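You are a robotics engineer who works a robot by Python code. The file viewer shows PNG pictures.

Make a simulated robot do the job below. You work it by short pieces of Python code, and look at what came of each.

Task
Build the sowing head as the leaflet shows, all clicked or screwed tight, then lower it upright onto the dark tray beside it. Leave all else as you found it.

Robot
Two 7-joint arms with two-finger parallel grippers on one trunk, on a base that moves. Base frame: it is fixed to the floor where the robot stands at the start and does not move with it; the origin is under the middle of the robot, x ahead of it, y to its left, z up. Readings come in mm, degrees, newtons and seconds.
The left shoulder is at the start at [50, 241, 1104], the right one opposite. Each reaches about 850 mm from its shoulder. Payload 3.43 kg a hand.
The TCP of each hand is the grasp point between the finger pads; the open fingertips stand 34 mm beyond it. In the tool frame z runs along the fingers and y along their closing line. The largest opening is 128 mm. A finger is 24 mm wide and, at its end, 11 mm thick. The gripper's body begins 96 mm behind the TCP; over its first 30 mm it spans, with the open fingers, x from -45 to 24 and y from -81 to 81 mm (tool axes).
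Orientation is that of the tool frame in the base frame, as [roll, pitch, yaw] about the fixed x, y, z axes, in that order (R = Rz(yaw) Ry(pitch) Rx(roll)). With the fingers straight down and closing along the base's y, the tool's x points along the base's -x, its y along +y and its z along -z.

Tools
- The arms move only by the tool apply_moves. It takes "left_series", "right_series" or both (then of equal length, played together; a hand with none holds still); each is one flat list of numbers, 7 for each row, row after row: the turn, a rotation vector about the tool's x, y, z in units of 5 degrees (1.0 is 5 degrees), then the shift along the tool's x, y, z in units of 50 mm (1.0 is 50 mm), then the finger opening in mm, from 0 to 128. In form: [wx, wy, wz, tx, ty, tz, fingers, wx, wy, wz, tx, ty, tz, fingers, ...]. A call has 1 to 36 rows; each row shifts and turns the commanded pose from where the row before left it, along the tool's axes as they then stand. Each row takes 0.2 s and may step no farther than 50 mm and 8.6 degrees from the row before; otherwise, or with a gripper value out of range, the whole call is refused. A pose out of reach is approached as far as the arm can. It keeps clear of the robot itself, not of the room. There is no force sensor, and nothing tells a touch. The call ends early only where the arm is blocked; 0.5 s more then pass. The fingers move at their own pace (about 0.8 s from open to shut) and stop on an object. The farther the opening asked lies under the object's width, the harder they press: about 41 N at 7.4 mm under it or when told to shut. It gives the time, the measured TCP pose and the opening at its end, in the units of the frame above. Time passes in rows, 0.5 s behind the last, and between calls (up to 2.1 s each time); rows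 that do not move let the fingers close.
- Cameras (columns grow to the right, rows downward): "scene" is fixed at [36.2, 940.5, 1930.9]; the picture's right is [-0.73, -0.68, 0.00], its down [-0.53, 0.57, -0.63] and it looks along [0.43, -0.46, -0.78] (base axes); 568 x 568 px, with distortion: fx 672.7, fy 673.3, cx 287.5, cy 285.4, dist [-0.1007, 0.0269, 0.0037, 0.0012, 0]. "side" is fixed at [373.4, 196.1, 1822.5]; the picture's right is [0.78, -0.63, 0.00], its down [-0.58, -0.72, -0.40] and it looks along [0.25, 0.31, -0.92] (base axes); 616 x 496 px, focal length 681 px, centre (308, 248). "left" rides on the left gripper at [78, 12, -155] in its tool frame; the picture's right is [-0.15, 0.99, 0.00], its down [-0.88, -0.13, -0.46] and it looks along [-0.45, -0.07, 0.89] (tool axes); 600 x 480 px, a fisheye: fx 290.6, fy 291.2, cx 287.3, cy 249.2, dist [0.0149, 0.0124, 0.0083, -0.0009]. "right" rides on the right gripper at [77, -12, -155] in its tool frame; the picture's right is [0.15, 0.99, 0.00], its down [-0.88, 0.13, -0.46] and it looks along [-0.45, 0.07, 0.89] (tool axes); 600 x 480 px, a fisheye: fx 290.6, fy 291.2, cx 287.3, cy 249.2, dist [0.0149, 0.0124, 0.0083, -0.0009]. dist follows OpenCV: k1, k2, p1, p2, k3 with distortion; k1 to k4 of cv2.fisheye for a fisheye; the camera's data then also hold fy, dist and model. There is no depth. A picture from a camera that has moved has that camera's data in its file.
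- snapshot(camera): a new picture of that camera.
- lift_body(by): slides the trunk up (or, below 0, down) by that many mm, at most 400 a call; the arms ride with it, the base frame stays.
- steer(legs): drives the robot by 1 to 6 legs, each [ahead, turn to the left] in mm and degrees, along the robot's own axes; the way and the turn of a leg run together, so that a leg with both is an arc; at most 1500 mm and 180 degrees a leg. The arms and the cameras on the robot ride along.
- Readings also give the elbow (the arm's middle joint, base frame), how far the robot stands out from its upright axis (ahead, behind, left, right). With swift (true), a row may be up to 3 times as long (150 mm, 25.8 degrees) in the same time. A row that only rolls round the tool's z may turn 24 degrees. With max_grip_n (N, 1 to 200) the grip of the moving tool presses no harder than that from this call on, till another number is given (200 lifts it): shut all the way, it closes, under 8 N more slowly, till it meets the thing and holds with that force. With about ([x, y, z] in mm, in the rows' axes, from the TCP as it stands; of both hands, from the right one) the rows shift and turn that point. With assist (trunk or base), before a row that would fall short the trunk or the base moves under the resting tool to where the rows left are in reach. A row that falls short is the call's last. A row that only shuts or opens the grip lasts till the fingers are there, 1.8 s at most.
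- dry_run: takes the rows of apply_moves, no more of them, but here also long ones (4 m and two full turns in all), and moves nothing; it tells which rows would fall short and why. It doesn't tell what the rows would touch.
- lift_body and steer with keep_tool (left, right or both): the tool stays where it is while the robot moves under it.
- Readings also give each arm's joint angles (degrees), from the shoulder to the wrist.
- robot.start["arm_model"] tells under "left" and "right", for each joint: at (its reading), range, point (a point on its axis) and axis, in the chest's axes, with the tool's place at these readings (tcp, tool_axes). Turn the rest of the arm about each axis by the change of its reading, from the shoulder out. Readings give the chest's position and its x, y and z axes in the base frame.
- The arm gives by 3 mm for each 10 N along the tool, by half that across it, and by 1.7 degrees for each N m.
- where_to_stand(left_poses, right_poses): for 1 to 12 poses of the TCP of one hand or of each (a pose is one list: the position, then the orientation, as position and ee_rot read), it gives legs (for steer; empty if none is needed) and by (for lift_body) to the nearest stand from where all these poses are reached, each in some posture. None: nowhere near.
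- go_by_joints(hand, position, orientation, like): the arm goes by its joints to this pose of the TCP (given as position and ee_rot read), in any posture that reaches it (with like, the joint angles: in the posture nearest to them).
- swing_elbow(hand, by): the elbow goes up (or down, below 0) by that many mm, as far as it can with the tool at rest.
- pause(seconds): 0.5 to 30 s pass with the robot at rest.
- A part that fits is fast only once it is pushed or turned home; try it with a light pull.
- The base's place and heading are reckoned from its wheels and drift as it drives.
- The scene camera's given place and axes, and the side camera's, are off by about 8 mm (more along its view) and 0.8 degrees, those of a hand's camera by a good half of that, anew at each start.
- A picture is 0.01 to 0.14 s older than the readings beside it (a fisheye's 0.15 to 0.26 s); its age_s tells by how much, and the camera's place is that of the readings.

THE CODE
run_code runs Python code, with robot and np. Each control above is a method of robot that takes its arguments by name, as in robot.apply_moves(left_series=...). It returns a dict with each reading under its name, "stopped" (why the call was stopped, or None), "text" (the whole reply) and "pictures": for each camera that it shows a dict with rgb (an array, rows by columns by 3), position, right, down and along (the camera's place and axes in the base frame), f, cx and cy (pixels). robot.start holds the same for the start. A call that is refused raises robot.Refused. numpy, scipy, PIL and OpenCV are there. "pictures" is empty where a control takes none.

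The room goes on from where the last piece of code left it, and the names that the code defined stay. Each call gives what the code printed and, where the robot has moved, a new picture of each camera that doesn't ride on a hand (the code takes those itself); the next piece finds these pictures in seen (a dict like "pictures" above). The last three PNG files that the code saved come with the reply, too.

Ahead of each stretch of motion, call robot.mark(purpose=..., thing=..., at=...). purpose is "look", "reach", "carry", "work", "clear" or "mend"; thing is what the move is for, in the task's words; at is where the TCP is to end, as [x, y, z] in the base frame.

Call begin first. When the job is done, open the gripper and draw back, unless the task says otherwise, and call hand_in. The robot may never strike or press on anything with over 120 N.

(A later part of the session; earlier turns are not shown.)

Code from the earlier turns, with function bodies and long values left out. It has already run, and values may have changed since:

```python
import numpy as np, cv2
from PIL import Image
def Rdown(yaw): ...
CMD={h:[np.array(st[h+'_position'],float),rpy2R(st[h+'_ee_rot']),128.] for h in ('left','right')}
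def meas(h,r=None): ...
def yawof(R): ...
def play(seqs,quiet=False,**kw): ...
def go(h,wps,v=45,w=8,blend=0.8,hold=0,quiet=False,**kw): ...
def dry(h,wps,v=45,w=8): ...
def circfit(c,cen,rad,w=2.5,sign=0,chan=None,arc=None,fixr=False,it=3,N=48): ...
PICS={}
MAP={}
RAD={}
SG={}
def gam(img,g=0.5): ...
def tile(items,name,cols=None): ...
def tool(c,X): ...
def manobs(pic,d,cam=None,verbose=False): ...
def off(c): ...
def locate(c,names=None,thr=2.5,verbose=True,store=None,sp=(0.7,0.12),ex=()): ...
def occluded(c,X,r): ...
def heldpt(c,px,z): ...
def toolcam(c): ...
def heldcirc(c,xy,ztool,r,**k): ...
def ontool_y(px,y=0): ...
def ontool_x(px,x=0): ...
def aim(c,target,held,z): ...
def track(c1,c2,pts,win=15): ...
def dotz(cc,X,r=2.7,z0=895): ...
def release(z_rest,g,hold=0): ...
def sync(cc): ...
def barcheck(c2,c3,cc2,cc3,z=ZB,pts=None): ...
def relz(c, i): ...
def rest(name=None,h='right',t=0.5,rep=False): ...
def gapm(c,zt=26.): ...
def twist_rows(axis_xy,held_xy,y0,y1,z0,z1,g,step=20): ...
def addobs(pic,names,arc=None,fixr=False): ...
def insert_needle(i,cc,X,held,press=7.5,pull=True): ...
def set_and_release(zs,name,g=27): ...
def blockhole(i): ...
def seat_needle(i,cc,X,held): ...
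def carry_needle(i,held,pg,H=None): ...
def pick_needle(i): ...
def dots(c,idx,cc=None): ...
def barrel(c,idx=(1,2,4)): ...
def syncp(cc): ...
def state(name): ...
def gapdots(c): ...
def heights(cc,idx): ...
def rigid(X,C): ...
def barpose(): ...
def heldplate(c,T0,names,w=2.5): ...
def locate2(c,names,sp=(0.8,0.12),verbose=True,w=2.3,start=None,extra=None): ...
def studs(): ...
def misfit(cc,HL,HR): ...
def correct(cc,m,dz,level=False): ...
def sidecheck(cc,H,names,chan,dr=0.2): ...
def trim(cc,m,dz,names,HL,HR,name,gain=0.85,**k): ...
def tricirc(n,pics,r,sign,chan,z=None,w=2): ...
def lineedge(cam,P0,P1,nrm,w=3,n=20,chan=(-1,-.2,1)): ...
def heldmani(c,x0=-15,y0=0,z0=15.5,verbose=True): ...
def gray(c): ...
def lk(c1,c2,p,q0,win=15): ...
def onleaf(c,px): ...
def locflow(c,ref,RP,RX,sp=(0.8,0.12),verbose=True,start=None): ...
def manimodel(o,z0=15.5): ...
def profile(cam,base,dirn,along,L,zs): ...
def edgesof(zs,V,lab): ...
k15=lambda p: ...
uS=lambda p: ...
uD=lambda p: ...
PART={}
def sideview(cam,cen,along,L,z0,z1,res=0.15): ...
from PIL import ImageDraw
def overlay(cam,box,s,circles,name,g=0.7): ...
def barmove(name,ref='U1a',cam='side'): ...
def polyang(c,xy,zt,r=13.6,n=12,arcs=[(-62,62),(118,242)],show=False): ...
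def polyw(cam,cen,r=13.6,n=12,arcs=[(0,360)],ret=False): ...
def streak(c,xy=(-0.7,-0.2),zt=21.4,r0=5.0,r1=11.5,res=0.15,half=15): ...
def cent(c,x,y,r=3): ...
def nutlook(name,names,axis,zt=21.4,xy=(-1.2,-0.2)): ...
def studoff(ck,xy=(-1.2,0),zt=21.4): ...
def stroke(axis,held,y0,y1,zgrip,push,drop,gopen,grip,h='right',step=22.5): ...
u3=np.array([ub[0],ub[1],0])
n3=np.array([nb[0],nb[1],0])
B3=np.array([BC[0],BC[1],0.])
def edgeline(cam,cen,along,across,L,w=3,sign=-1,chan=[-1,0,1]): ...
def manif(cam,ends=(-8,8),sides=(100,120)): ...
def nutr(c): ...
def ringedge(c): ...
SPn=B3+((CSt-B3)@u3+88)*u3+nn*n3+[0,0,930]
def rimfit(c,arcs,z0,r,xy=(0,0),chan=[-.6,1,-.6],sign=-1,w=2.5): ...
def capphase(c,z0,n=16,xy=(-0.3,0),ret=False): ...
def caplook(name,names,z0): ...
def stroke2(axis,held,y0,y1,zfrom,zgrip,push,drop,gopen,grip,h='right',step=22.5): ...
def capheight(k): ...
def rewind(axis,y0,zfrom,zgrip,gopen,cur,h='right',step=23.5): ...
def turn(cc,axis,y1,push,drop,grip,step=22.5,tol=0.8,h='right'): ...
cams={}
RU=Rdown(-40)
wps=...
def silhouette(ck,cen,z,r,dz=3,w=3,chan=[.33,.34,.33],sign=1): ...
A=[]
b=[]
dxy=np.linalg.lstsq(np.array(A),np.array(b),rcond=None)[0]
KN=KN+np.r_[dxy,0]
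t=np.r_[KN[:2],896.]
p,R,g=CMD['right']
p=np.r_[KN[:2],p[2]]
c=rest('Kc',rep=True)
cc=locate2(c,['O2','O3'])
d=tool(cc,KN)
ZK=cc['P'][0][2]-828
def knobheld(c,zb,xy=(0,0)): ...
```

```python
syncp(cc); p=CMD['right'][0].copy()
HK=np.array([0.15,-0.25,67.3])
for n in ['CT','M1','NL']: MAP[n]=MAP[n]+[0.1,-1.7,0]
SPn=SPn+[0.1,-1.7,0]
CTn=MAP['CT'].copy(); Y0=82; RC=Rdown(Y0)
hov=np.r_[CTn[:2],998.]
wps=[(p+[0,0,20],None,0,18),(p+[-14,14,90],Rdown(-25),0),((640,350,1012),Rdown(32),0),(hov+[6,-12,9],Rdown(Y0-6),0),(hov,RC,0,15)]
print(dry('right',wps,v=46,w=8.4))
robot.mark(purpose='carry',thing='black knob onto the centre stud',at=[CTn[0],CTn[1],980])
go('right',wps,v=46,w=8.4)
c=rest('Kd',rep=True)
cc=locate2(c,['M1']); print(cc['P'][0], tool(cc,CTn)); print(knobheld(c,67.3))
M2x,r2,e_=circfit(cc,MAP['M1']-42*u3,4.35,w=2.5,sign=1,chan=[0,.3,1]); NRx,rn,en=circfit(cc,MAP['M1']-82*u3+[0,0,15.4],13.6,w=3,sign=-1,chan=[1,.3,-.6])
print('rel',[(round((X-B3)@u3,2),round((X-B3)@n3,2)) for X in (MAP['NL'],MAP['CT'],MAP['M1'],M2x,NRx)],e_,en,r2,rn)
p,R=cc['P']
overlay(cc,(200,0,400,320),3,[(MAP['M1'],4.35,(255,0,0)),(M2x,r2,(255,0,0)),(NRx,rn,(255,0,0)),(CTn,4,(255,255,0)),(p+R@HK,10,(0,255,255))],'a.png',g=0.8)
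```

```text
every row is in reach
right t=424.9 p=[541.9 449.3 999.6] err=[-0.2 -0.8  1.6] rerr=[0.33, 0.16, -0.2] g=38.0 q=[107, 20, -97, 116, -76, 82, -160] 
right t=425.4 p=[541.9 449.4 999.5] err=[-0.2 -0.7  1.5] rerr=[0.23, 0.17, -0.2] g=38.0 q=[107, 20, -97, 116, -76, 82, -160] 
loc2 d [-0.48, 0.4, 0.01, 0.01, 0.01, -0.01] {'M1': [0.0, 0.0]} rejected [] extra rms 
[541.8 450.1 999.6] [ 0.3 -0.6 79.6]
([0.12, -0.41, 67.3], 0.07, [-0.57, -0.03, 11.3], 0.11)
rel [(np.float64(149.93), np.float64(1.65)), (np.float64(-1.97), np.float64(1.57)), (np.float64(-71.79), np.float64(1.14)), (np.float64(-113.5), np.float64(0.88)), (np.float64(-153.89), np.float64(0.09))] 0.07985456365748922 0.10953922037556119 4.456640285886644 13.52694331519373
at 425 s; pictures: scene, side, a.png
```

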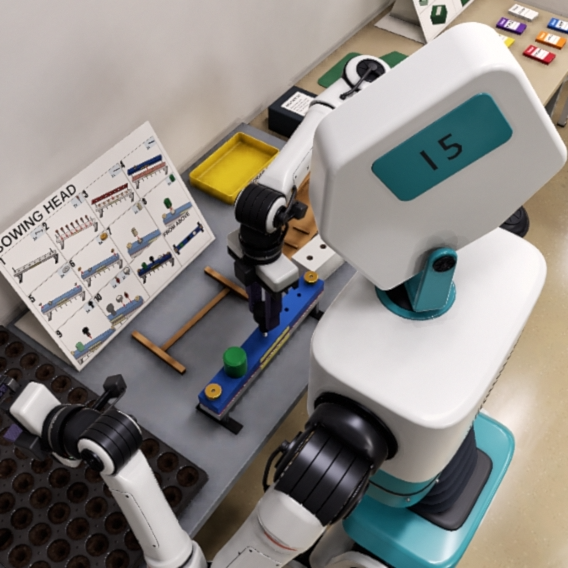

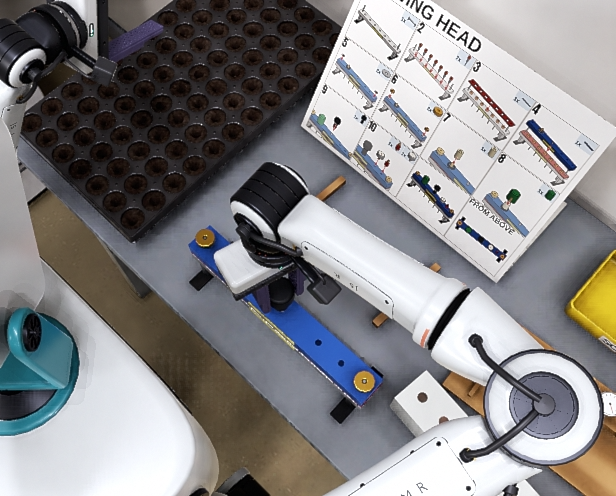

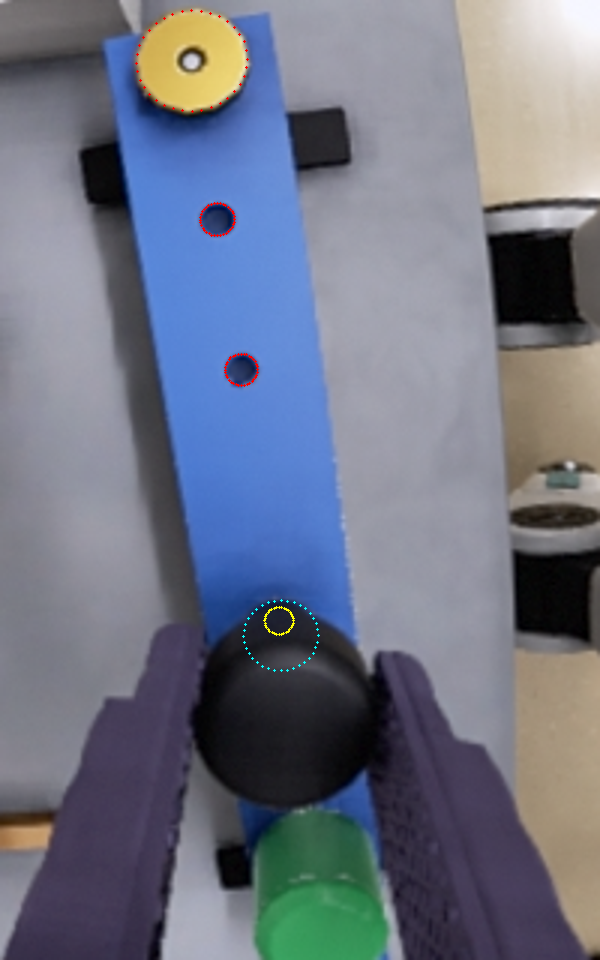

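```python
MAP['M2']=M2x.copy(); RAD['M2']=4.4; RAD['M1']=4.4; MAP['NR']=NRx.copy(); RAD['NR']=13.55; SG['NR']=SG['NL']
syncp(cc)
HK=np.array([0.1,-0.3,67.3])
t=aim(cc,CTn,HK,990.0)
go('right',[(t,None,0,6)],quiet=True)
c=rest('Ke',rep=True)
cc=locate2(c,['M1','M2','NR']); print(cc['P'][0], tool(cc,CTn)); print(knobheld(c,67.3))
```

```text
right t=426.9 p=[542.5 449.1 988.6] err=[ 0.5 -0.8 -1.4] rerr=[0.23, 0.17, -0.2] g=38.0 q=[106, 20, -98, 117, -77, 81, -159] 
loc2 d [-0.2, -0.61, -0.08, -0.01, 0.01, 0.0] {'M1': [0.0, -0.1], 'M2': [0.0, 0.0], 'NR': [-0.0, -0.0]} rejected [] extra rms 
[542.3 448.6 988.6] [-1.2  0.2 68.6]
([0.2, -0.29, 67.3], 0.1, [-0.46, -0.08, 11.3], 0.1)
at 427 s; pictures: scene, side
```

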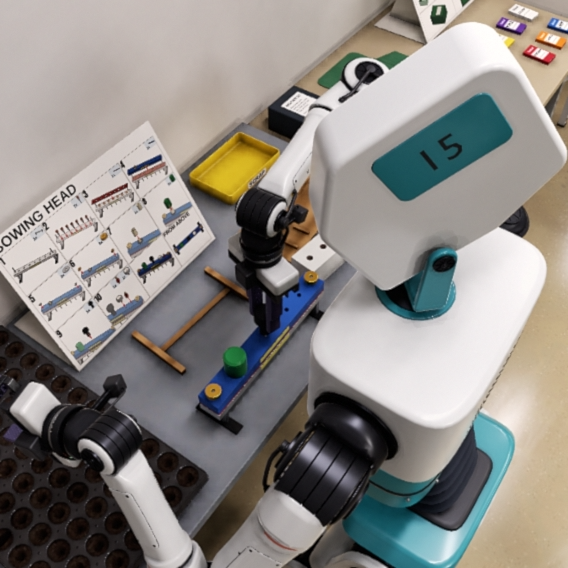

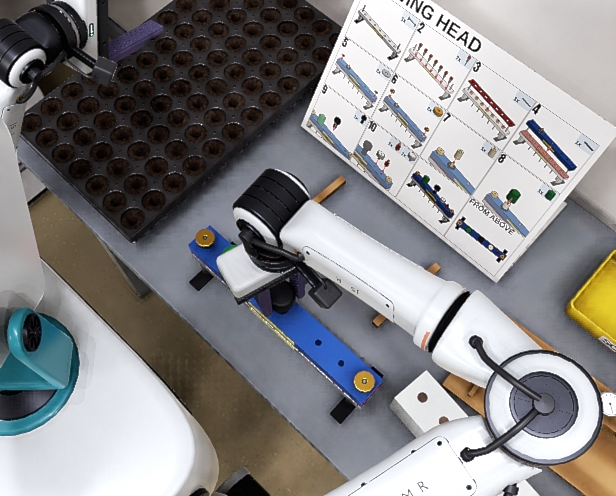

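```python
syncp(cc)
t=aim(cc,CTn,HK,988.5)
robot.mark(purpose='work',thing='black knob: set on the centre stud and screw down',at=[t[0],t[1],977.3])
go('right',[(t,None,0,1.5),(np.r_[t[:2],983.0],None,0,2.5)])
if meas('right')[0][2]<985.5: go('right',[(np.r_[t[:2],977.5],None,0,3)])
c=rest('Kf',rep=True)
cc=locate2(c,['M1','M2','NR']); print(cc['P'][0], tool(cc,CTn)); print(knobheld(c,67.3))
tile([(gam(PICS[k]['rgb'],0.6),(255,180,335,285),9) for k in ['Ke','Kf']],'a.png')
```

```text
right t=428.0 p=[542.3 448.7 984.4] err=[ 0.3 -1.3  1.4] rerr=[0.21, 0.07, -0.2] g=38.0 q=[107, 20, -99, 116, -77, 80, -159] 
right t=428.8 p=[542.  449.5 981.1] err=[ 0.  -0.5  3.6] rerr=[0.01, 0.1, -0.1] g=38.0 q=[107, 20, -100, 116, -77, 80, -159] 
right t=429.3 p=[542.  449.5 981.1] err=[ 0.  -0.5  3.6] rerr=[0.11, 0.09, -0.1] g=38.0 q=[107, 20, -99, 116, -77, 80, -159] 
loc2 d [0.21, 0.06, -0.38, 0.02, -0.01, -0.02] {'M1': [-0.0, -0.1], 'M2': [-0.1, 0.1], 'NR': [0.1, 0.0]} rejected [] extra rms 
[541.9 450.  980.9] [-0.  -0.3 60.9]
([0.37, -0.28, 67.3], 0.1, [-0.56, -0.1, 11.3], 0.09)
at 429 s; pictures: scene, side, a.png
```

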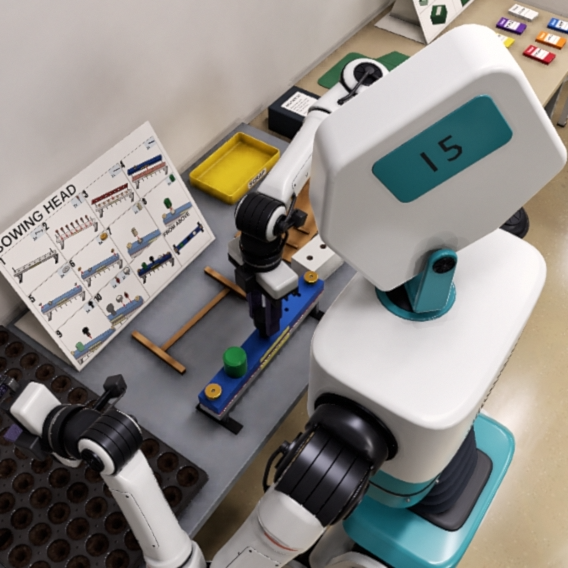

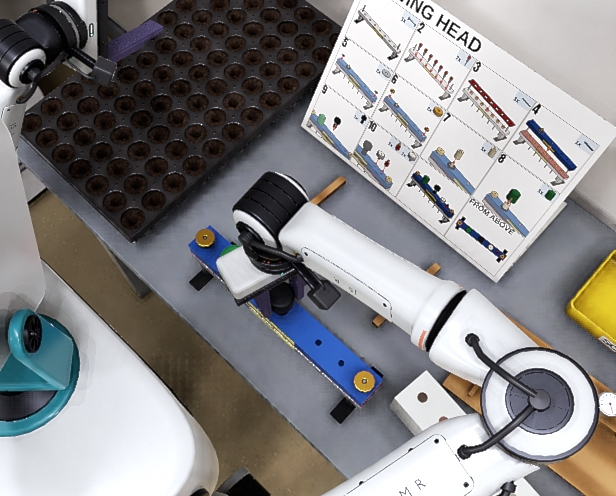

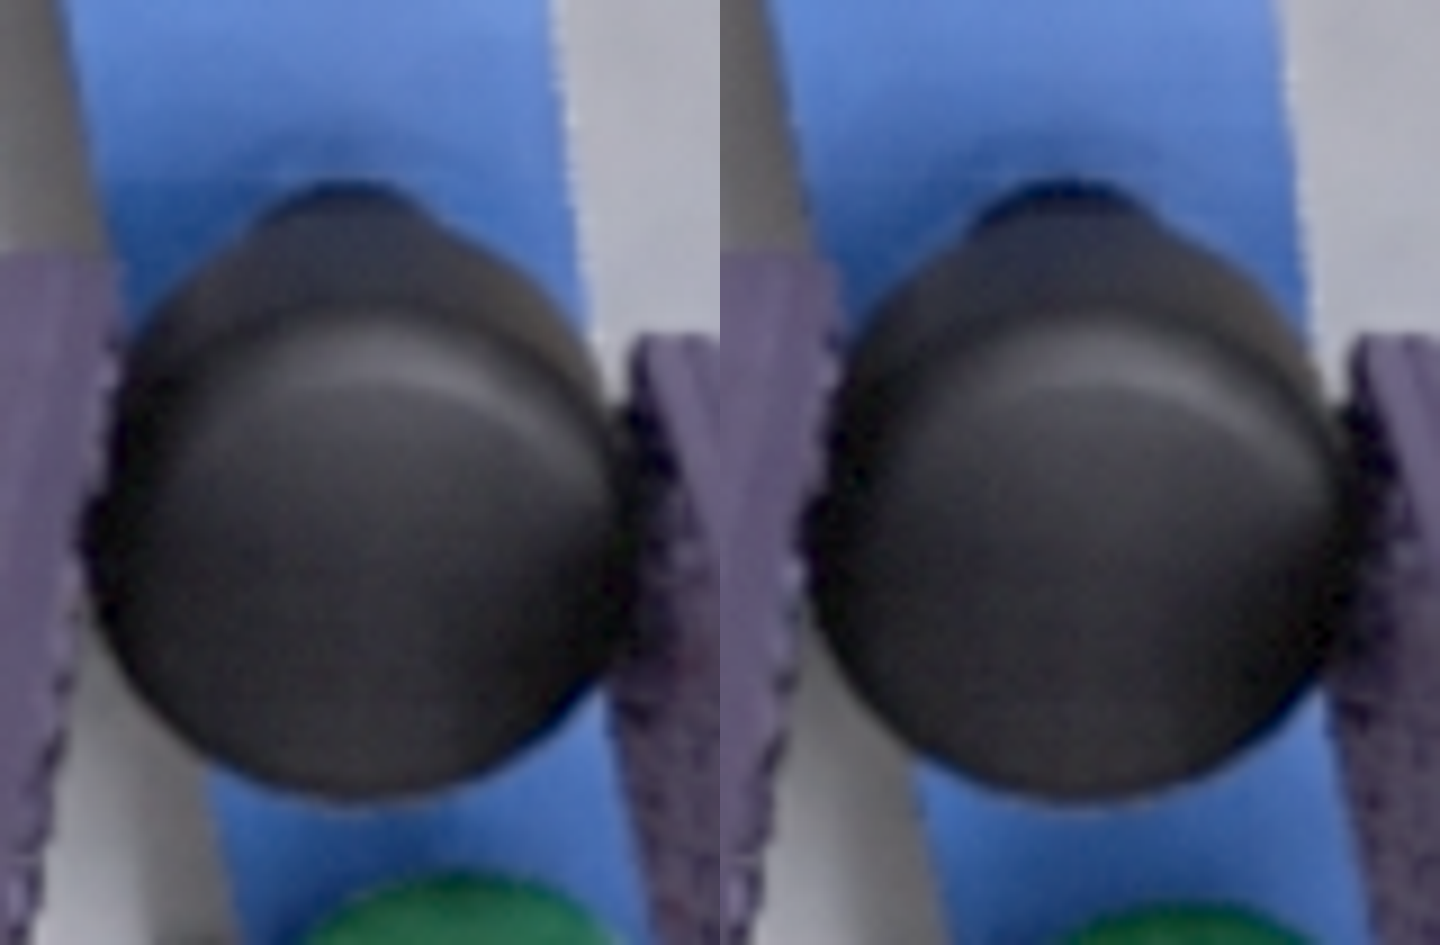

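```python
def knoblook(name,names=['M1','M2','NR'],ztop=None):
    c=rest(name,rep=True); cc=locate2(c,names,verbose=False); ax=tool(cc,CTn); z=cc['P'][0][2]
    zb=z-(ztop or 913.0)
    b,eb,t,et=knobheld(c,zb,ax[:2])
    print(name,list(cc['got']),'TCP',cc['P'][0].round(2).tolist(),'yaw',round(yawof(cc['P'][1]),1),'cmd z',round(CMD['right'][0][2],1),'axis',ax[:2].round(2).tolist(),'bot',b[:2],eb,'top',t[:2],et,'foot z',round(z-zb-(t[0]+0.8-ax[0])/0.52,1),'bar',[barmove(name,'Ka')[i] for i in (0,1,3,4)])
    return c,cc
CMD['right'][0][:2]=cc['P'][0][:2]
rows=twist_rows(CTn[:2],[0.0,-0.2],82,-233,977.9,976.9,0,step=19.7)
play({'right':rows},max_grip_n=22,quiet=True); STK={'yaw':-233}
c,cc=knoblook('Kg',ztop=912.6)
tile([(gam(PICS[k]['rgb'],0.6),(255,180,335,285),9) for k in ['Kf','Kg']],'a.png')
```

```text
right t=433.6 p=[542.4 449.8 980.5] err=[ 0.4 -0.1  3.6] rerr=[-0.08, -0.06, -0.1] g=38.4 q=[142, 2, -133, 116, -42, 45, 134] 
Kg ['M1', 'M2', 'NR'] TCP [541.99, 449.92, 979.39] yaw 126.9 cmd z 976.9 axis [0.01, -0.23] bot [0.5, -0.34] 0.09 top [-0.52, -0.06] 0.08 foot z 912.1 bar [([-0.0, 0.1], 0.99), ([-7.0, 6.8], 0.84), ([0.2, 0.1], 0.96), ([1.5, -2.8], 0.41)]
at 434 s; pictures: scene, side, a.png
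```

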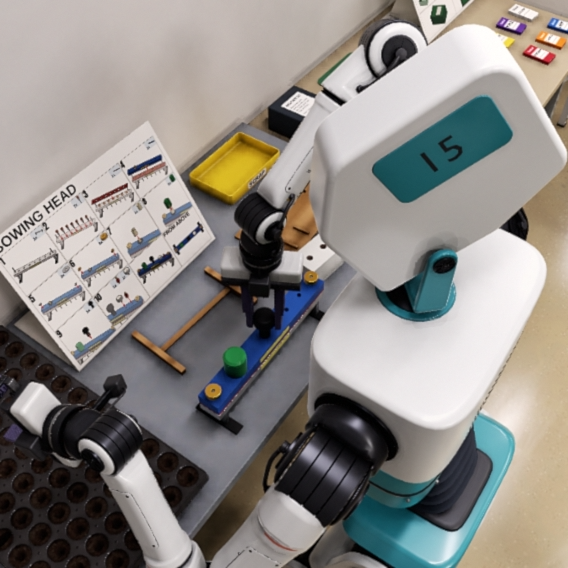

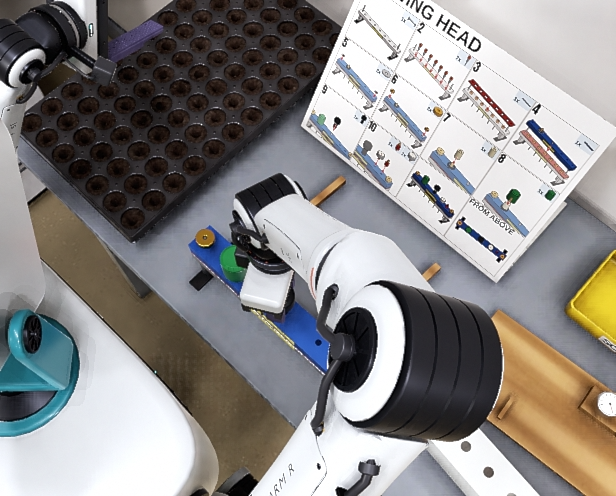

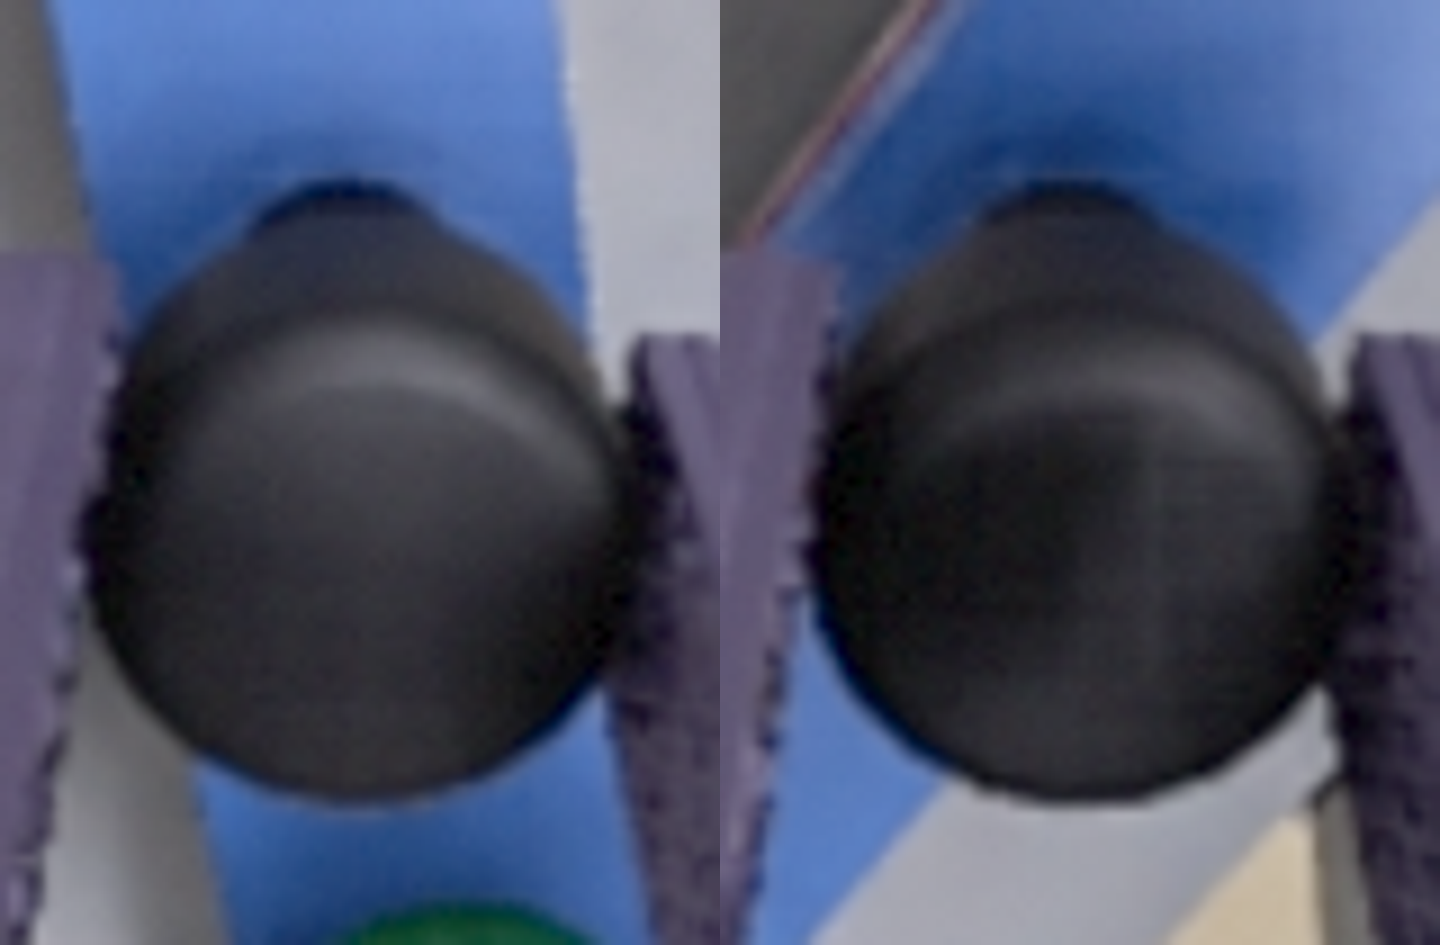

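```python
rewind(CTn,80,cc['P'][0][2],978.5,47,np.r_[cc['P'][0][:2],977.3])
c,cc=knoblook('Kh',ztop=912.5)
turn(cc,CTn,-235,2.0,1.1,18,step=19.7,tol=1.0)
c,cc=knoblook('Ki',ztop=911.4)
tile([(gam(PICS[k]['rgb'],0.6),(255,180,335,285),9) for k in ['Kh','Ki']],'a.png')
```

```text
right t=438.1 p=[542.3 449.8 979.1] err=[ 0.2 -0.3  0.6] rerr=[0.18, 0.48, 0.1] g=47.0 q=[106, 20, -99, 116, -77, 80, -158] 
Kh ['M1', 'M2', 'NR'] TCP [542.46, 450.22, 978.56] yaw 80.1 cmd z 978.5 axis [0.28, -0.13] bot [0.68, -0.09] 0.05 top [-0.24, 0.22] 0.08 foot z 912.0 bar [([-0.1, 0.0], 0.99), ([-0.9, 9.7], 0.59), ([0.2, 0.1], 1.0), ([0.2, 0.1], 1.0)]
right t=443.4 p=[542.  450.  977.5] err=[ 0.1 -0.2  2. ] rerr=[0.2, -0.11, -0.1] g=38.4 q=[140, 3, -131, 117, -46, 46, 138] 
Ki ['M1', 'M2', 'NR'] TCP [542.01, 450.09, 977.15] yaw 125.0 cmd z 975.5 axis [0.29, 0.07] bot [0.77, -0.17] 0.07 top [-0.47, -0.08] 0.08 foot z 911.3 bar [([-0.0, 0.0], 0.99), ([-6.9, 6.8], 0.85), ([0.3, 0.1], 0.98), ([-9.3, -5.4], 0.14)]
at 443 s; pictures: scene, side, a.png
```

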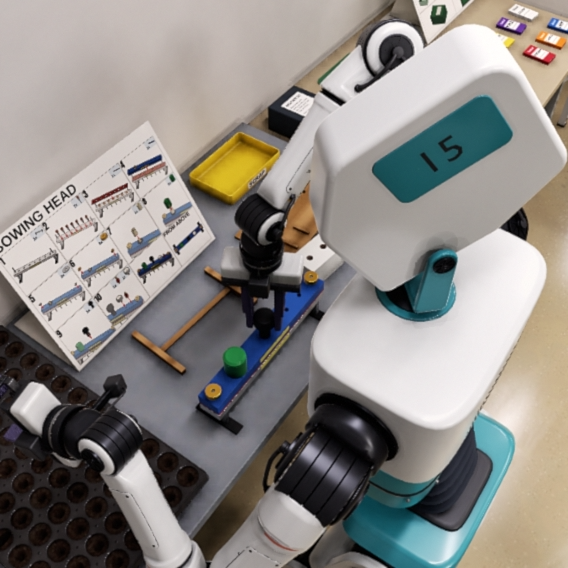

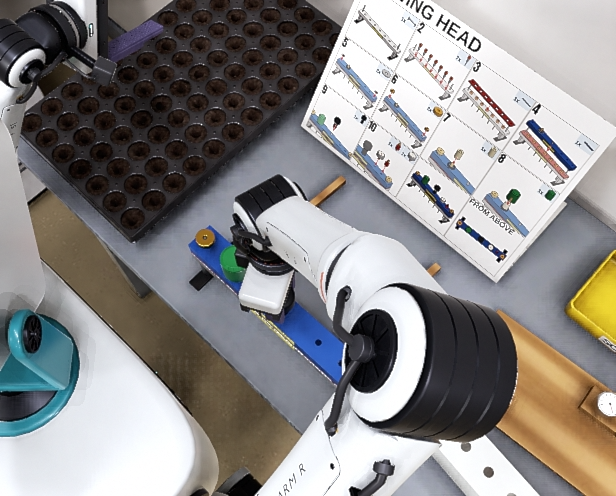

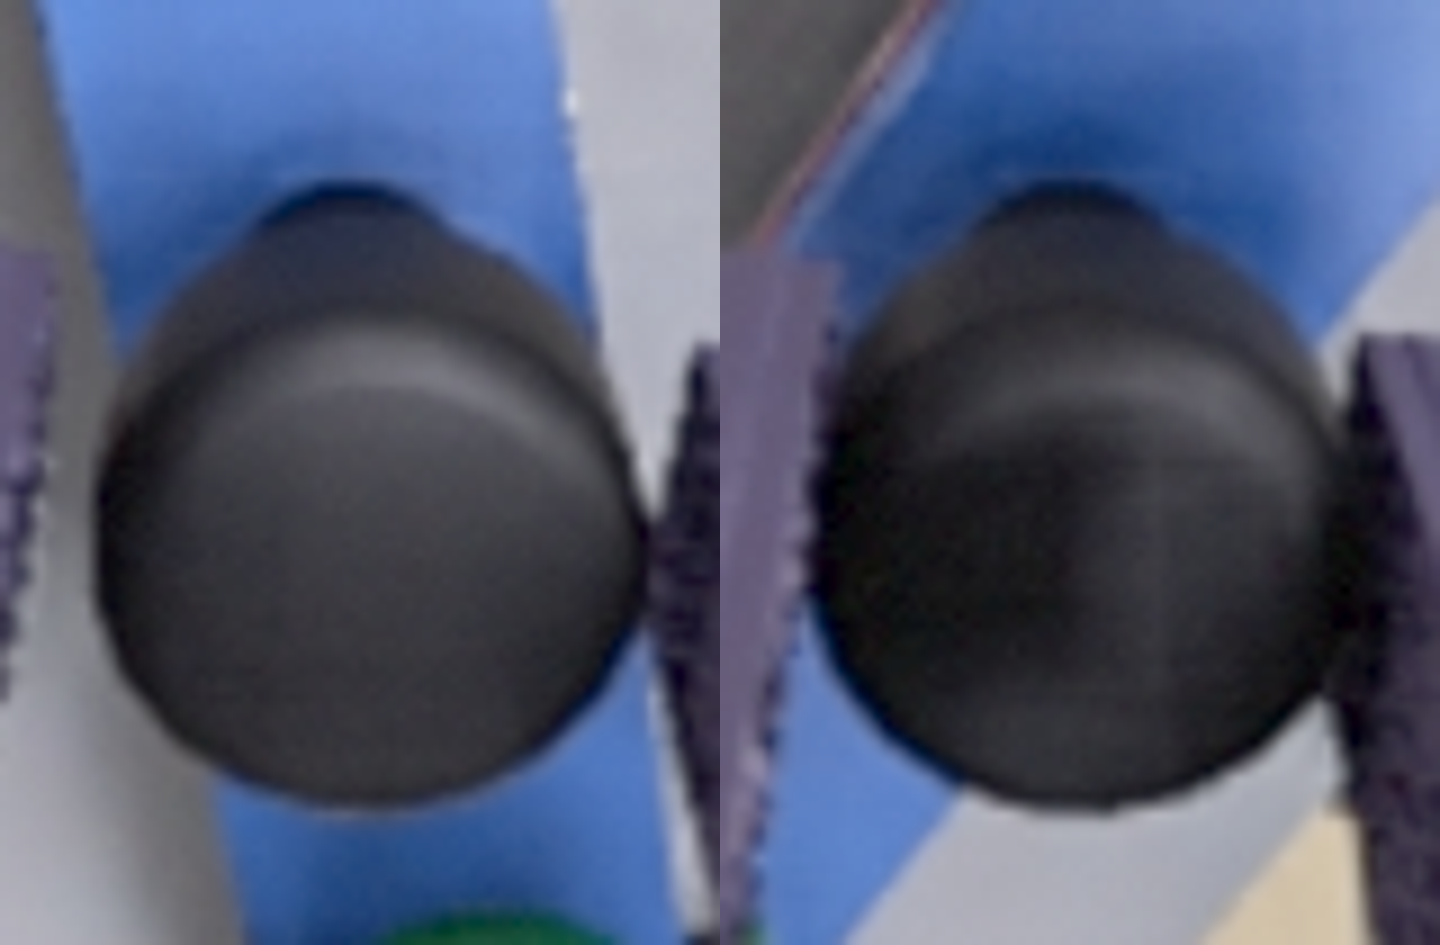

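```python
rewind(CTn,80,cc['P'][0][2],977.5,47,np.r_[cc['P'][0][:2],975.5])
c,cc=knoblook('Kj',ztop=911.3)
turn(cc,CTn,-235,2.0,1.1,16,step=19.7,tol=1.0)
c,cc=knoblook('Kk',ztop=910.4)
tile([(gam(PICS[k]['rgb'],0.6),(255,180,335,285),9) for k in ['Kj','Kk']],'a.png')
```

```text
right t=448.0 p=[542.5 449.4 975.7] err=[ 0.4 -0.7 -1.8] rerr=[-0.21, -0.06, -0.2] g=46.4 q=[105, 19, -99, 116, -78, 80, -157] 
Kj ['M1', 'M2', 'NR'] TCP [541.83, 450.21, 976.39] yaw 79.8 cmd z 977.5 axis [-0.06, -0.27] bot [0.4, -0.31] 0.07 top [-0.42, -0.42] 0.12 foot z 910.5 bar [([-0.1, 0.1], 0.99), ([-3.9, 2.3], 0.59), ([0.2, 0.1], 1.0), ([0.1, 0.1], 0.99)]
right t=453.4 p=[542.5 449.8 975.3] err=[ 0.6 -0.   2. ] rerr=[0.34, -0.13, -0.1] g=38.6 q=[139, 4, -131, 117, -48, 46, 140] 
Kk ['M1', 'M2', 'NR'] TCP [541.88, 449.89, 974.96] yaw 124.9 cmd z 973.3 axis [0.26, -0.05] bot [0.96, -0.28] 0.11 top [-0.43, -0.08] 0.07 foot z 910.2 bar [([-0.1, 0.1], 0.99), ([-6.7, 6.4], 0.85), ([0.2, 0.1], 0.99), ([0.2, 0.0], 1.0)]
at 453 s; pictures: scene, side, a.png
```

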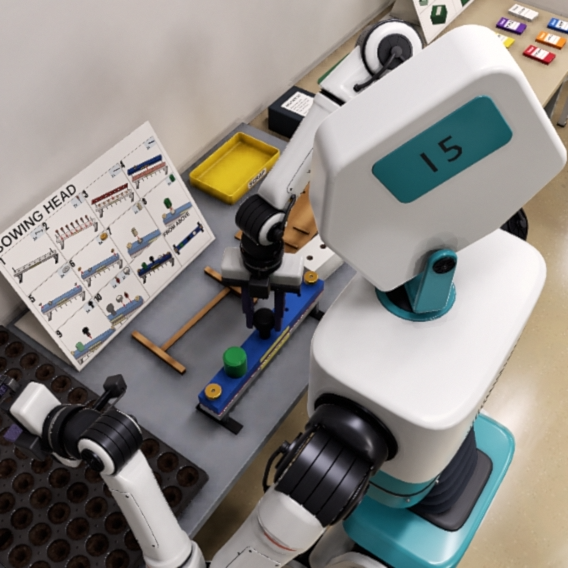

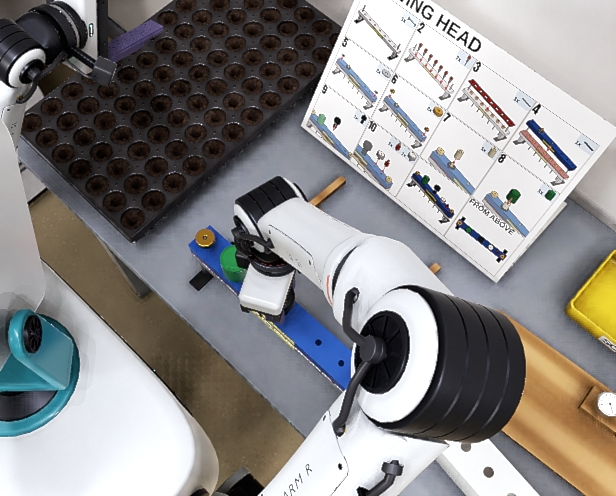

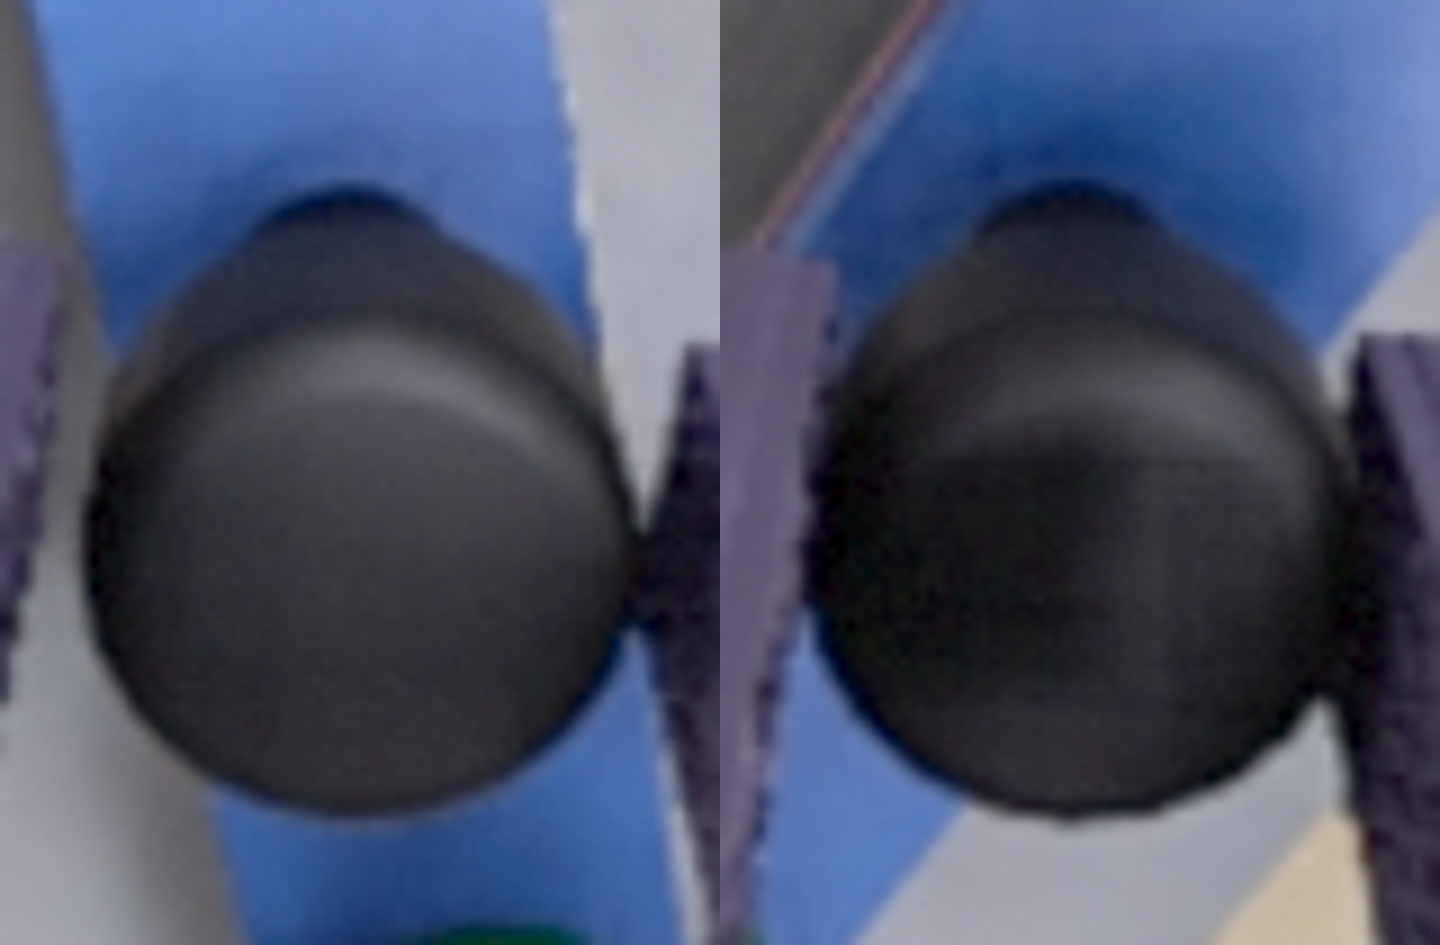

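```python
rewind(CTn,20,cc['P'][0][2],976.5,47,np.r_[cc['P'][0][:2],973.3])
c,cc=knoblook('Kl',ztop=910.3)
turn(cc,CTn,-135,2.5,0.5,14,step=19.4,tol=1.0)
c,cc=knoblook('Km',ztop=910.0)
tile([(gam(PICS[k]['rgb'],0.6),(255,180,335,285),9) for k in ['Kl','Km']],'a.png')
```

```text
right t=457.3 p=[541.7 450.2 976.6] err=[-0.4  0.1  0.1] rerr=[0.21, 0.29, -0.2] g=47.1 q=[109, 19, -102, 117, -76, 77, -98] 
Kl ['M1', 'M2', 'NR'] TCP [542.28, 450.03, 976.42] yaw 19.8 cmd z 976.5 axis [0.06, -0.23] bot [0.5, -0.25] 0.05 top [-0.59, 0.15] 0.04 foot z 910.0 bar [([-0.1, 0.0], 0.99), ([-7.6, 5.0], 0.81), ([0.2, 0.2], 0.99), ([0.2, 0.1], 1.0)]
right t=461.1 p=[541.7 450.1 975.3] err=[-0.5  0.3  1.9] rerr=[0.14, -0.28, 0.5] g=38.4 q=[123, 14, -116, 117, -67, 63, 52] 
Km ['NR'] TCP [542.45, 450.66, 974.15] yaw -134.6 cmd z 973.4 axis [-0.94, 0.1] bot [0.27, -0.1] 0.15 top [-0.71, -0.09] 0.07 foot z 908.0 bar [([-0.1, 0.1], 0.98), ([2.7, 5.1], 0.92), ([0.2, 0.1], 0.99), ([0.1, 0.1], 1.0)]
at 461 s; pictures: scene, side, a.png
```

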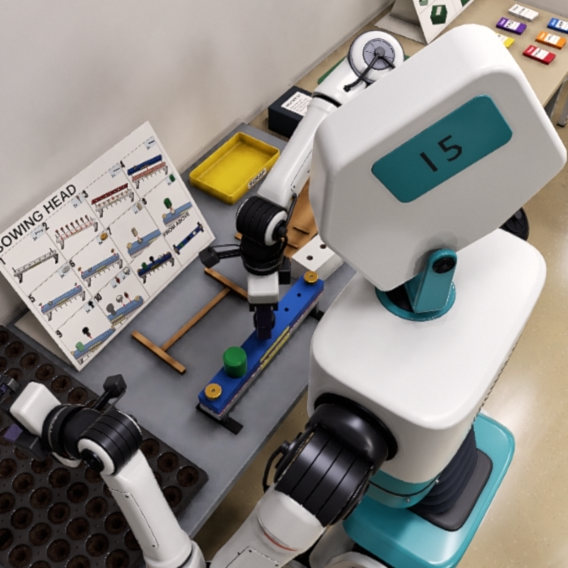

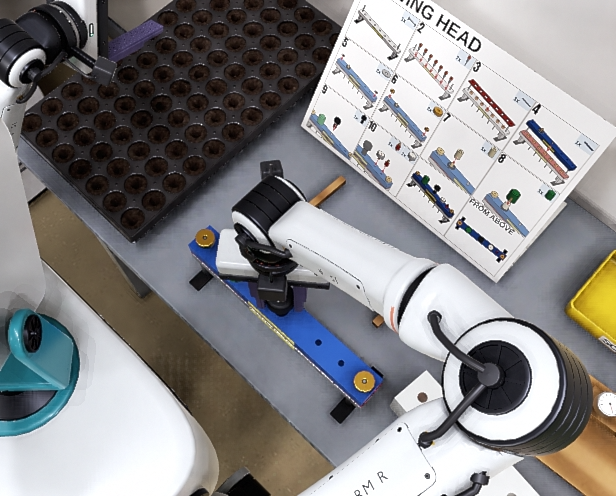

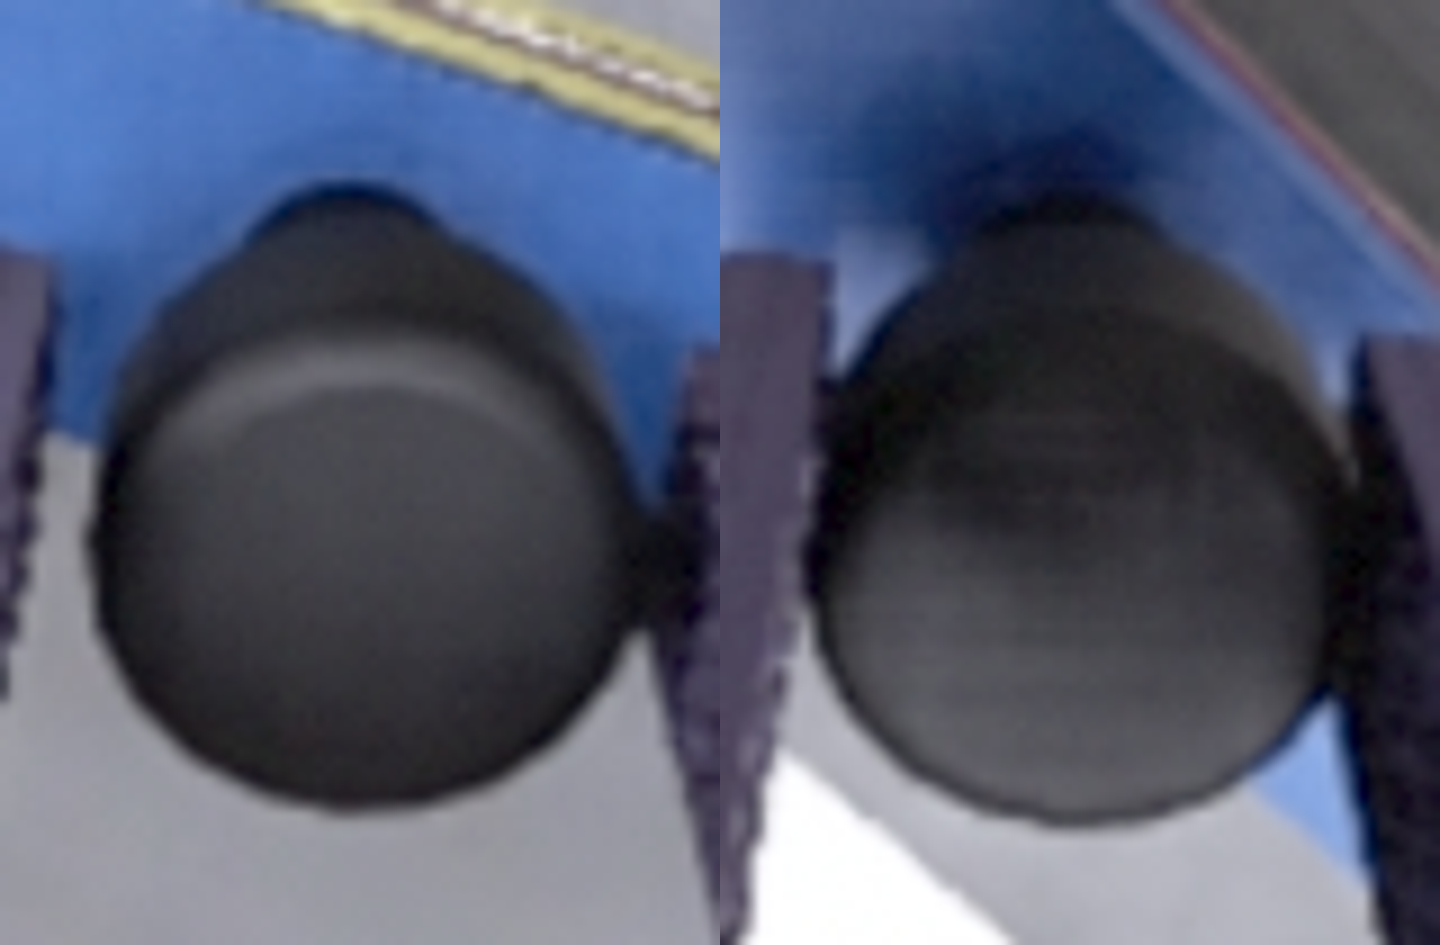

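```python
robot.mark(purpose='work',thing='black knob: tighten',at=cc['P'][0].round(1).tolist())
p,R,g=CMD['right']
rows=[(p,R,0),(p,R,0),(p-[0,0,2],R,0)]+[(p-[0,0,2],Rdown(y),0) for y in np.linspace(-135,-149,5)[1:]]
play({'right':rows},max_grip_n=200,quiet=True); STK['yaw']=-149
c,cc=knoblook('Kn',ztop=910.0)
```

```text
right t=463.3 p=[542.5 449.6 973.9] err=[ 0.3 -0.2  2.5] rerr=[0.05, -0.08, 2.0] g=38.1 q=[124, 13, -117, 117, -65, 61, 64] 
Kn ['M2', 'NR'] TCP [542.3, 450.18, 973.51] yaw -147.0 cmd z 971.4 axis [-0.23, -0.03] bot [0.54, -0.27] 0.23 top [-0.65, -0.02] 0.11 foot z 909.3 bar [([-0.1, 0.1], 0.98), ([6.2, 2.0], 0.81), ([0.1, 0.1], 1.0), ([0.1, 0.1], 1.0)]
at 463 s; pictures: scene, side
```

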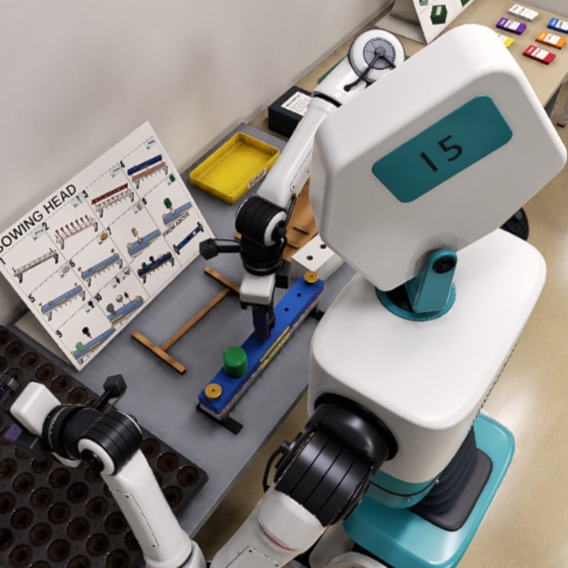

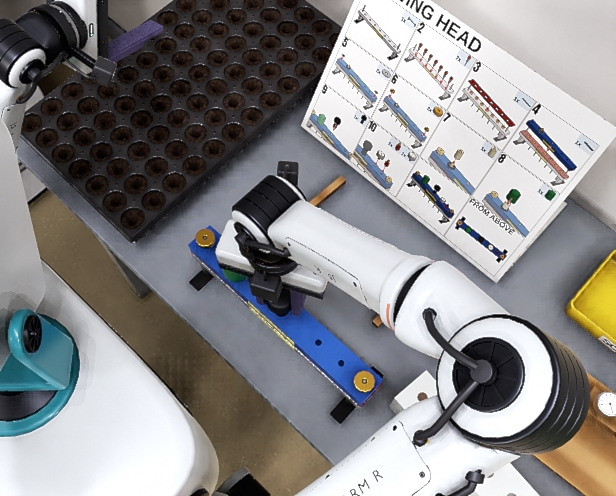

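```python
GA=PART['GA']; VA=PART['VA']
cams['Kb']=locate2(PICS['Kb'],['O2','O3'],verbose=False); cams['U1b']=locate2(PICS['U1b'],['U1','U2','O3','O4'],verbose=False); cams['Cb']=locate2(PICS['Cb'],['O2','O3','O4','O5'],verbose=False); cams['U2b']=locate2(PICS['U2b'],['U2','O3','O4'],verbose=False)
cams['Fb']=locate2(PICS['Fb'],['O1','O2','O3','O4'],verbose=False)
def sides(X,keys,L=24,z0=835,z1=885):
    ims=[]
    for k in keys:
        ck=cams[k]; d=X-ck['position']; el=np.degrees(np.arctan2(-d[2],np.hypot(*d[:2]))); d[2]=0; d/=np.linalg.norm(d); al=np.array([d[1],-d[0],0])
        im=Image.fromarray(gam(sideview(ck,X,al,L,z0,z1,res=0.12),0.7)); dr=ImageDraw.Draw(im); dr.text((5,5),f'{k} el {el:.0f}',fill=(255,255,0))
        for z in range(z0+5,z1,10): dr.line([(0,(z1-z)/0.12),(12,(z1-z)/0.12)],fill=(255,0,0)); dr.text((14,(z1-z)/0.12-5),str(z),fill=(255,0,0))
        ims.append(np.array(im))
    return np.hstack(ims)
Image.fromarray(np.vstack([sides(GA,['U1d','Ka','Kb','Fb','U1b'],z0=815,z1=895),sides(VA,['U1d','Ka','Ca','Cb','U1b'],z0=815,z1=895)])).save('a.png')
for k in ['Kl','Kh','U2d','Ck']: pass
```

```text
at 463 s; pictures: a.png
```

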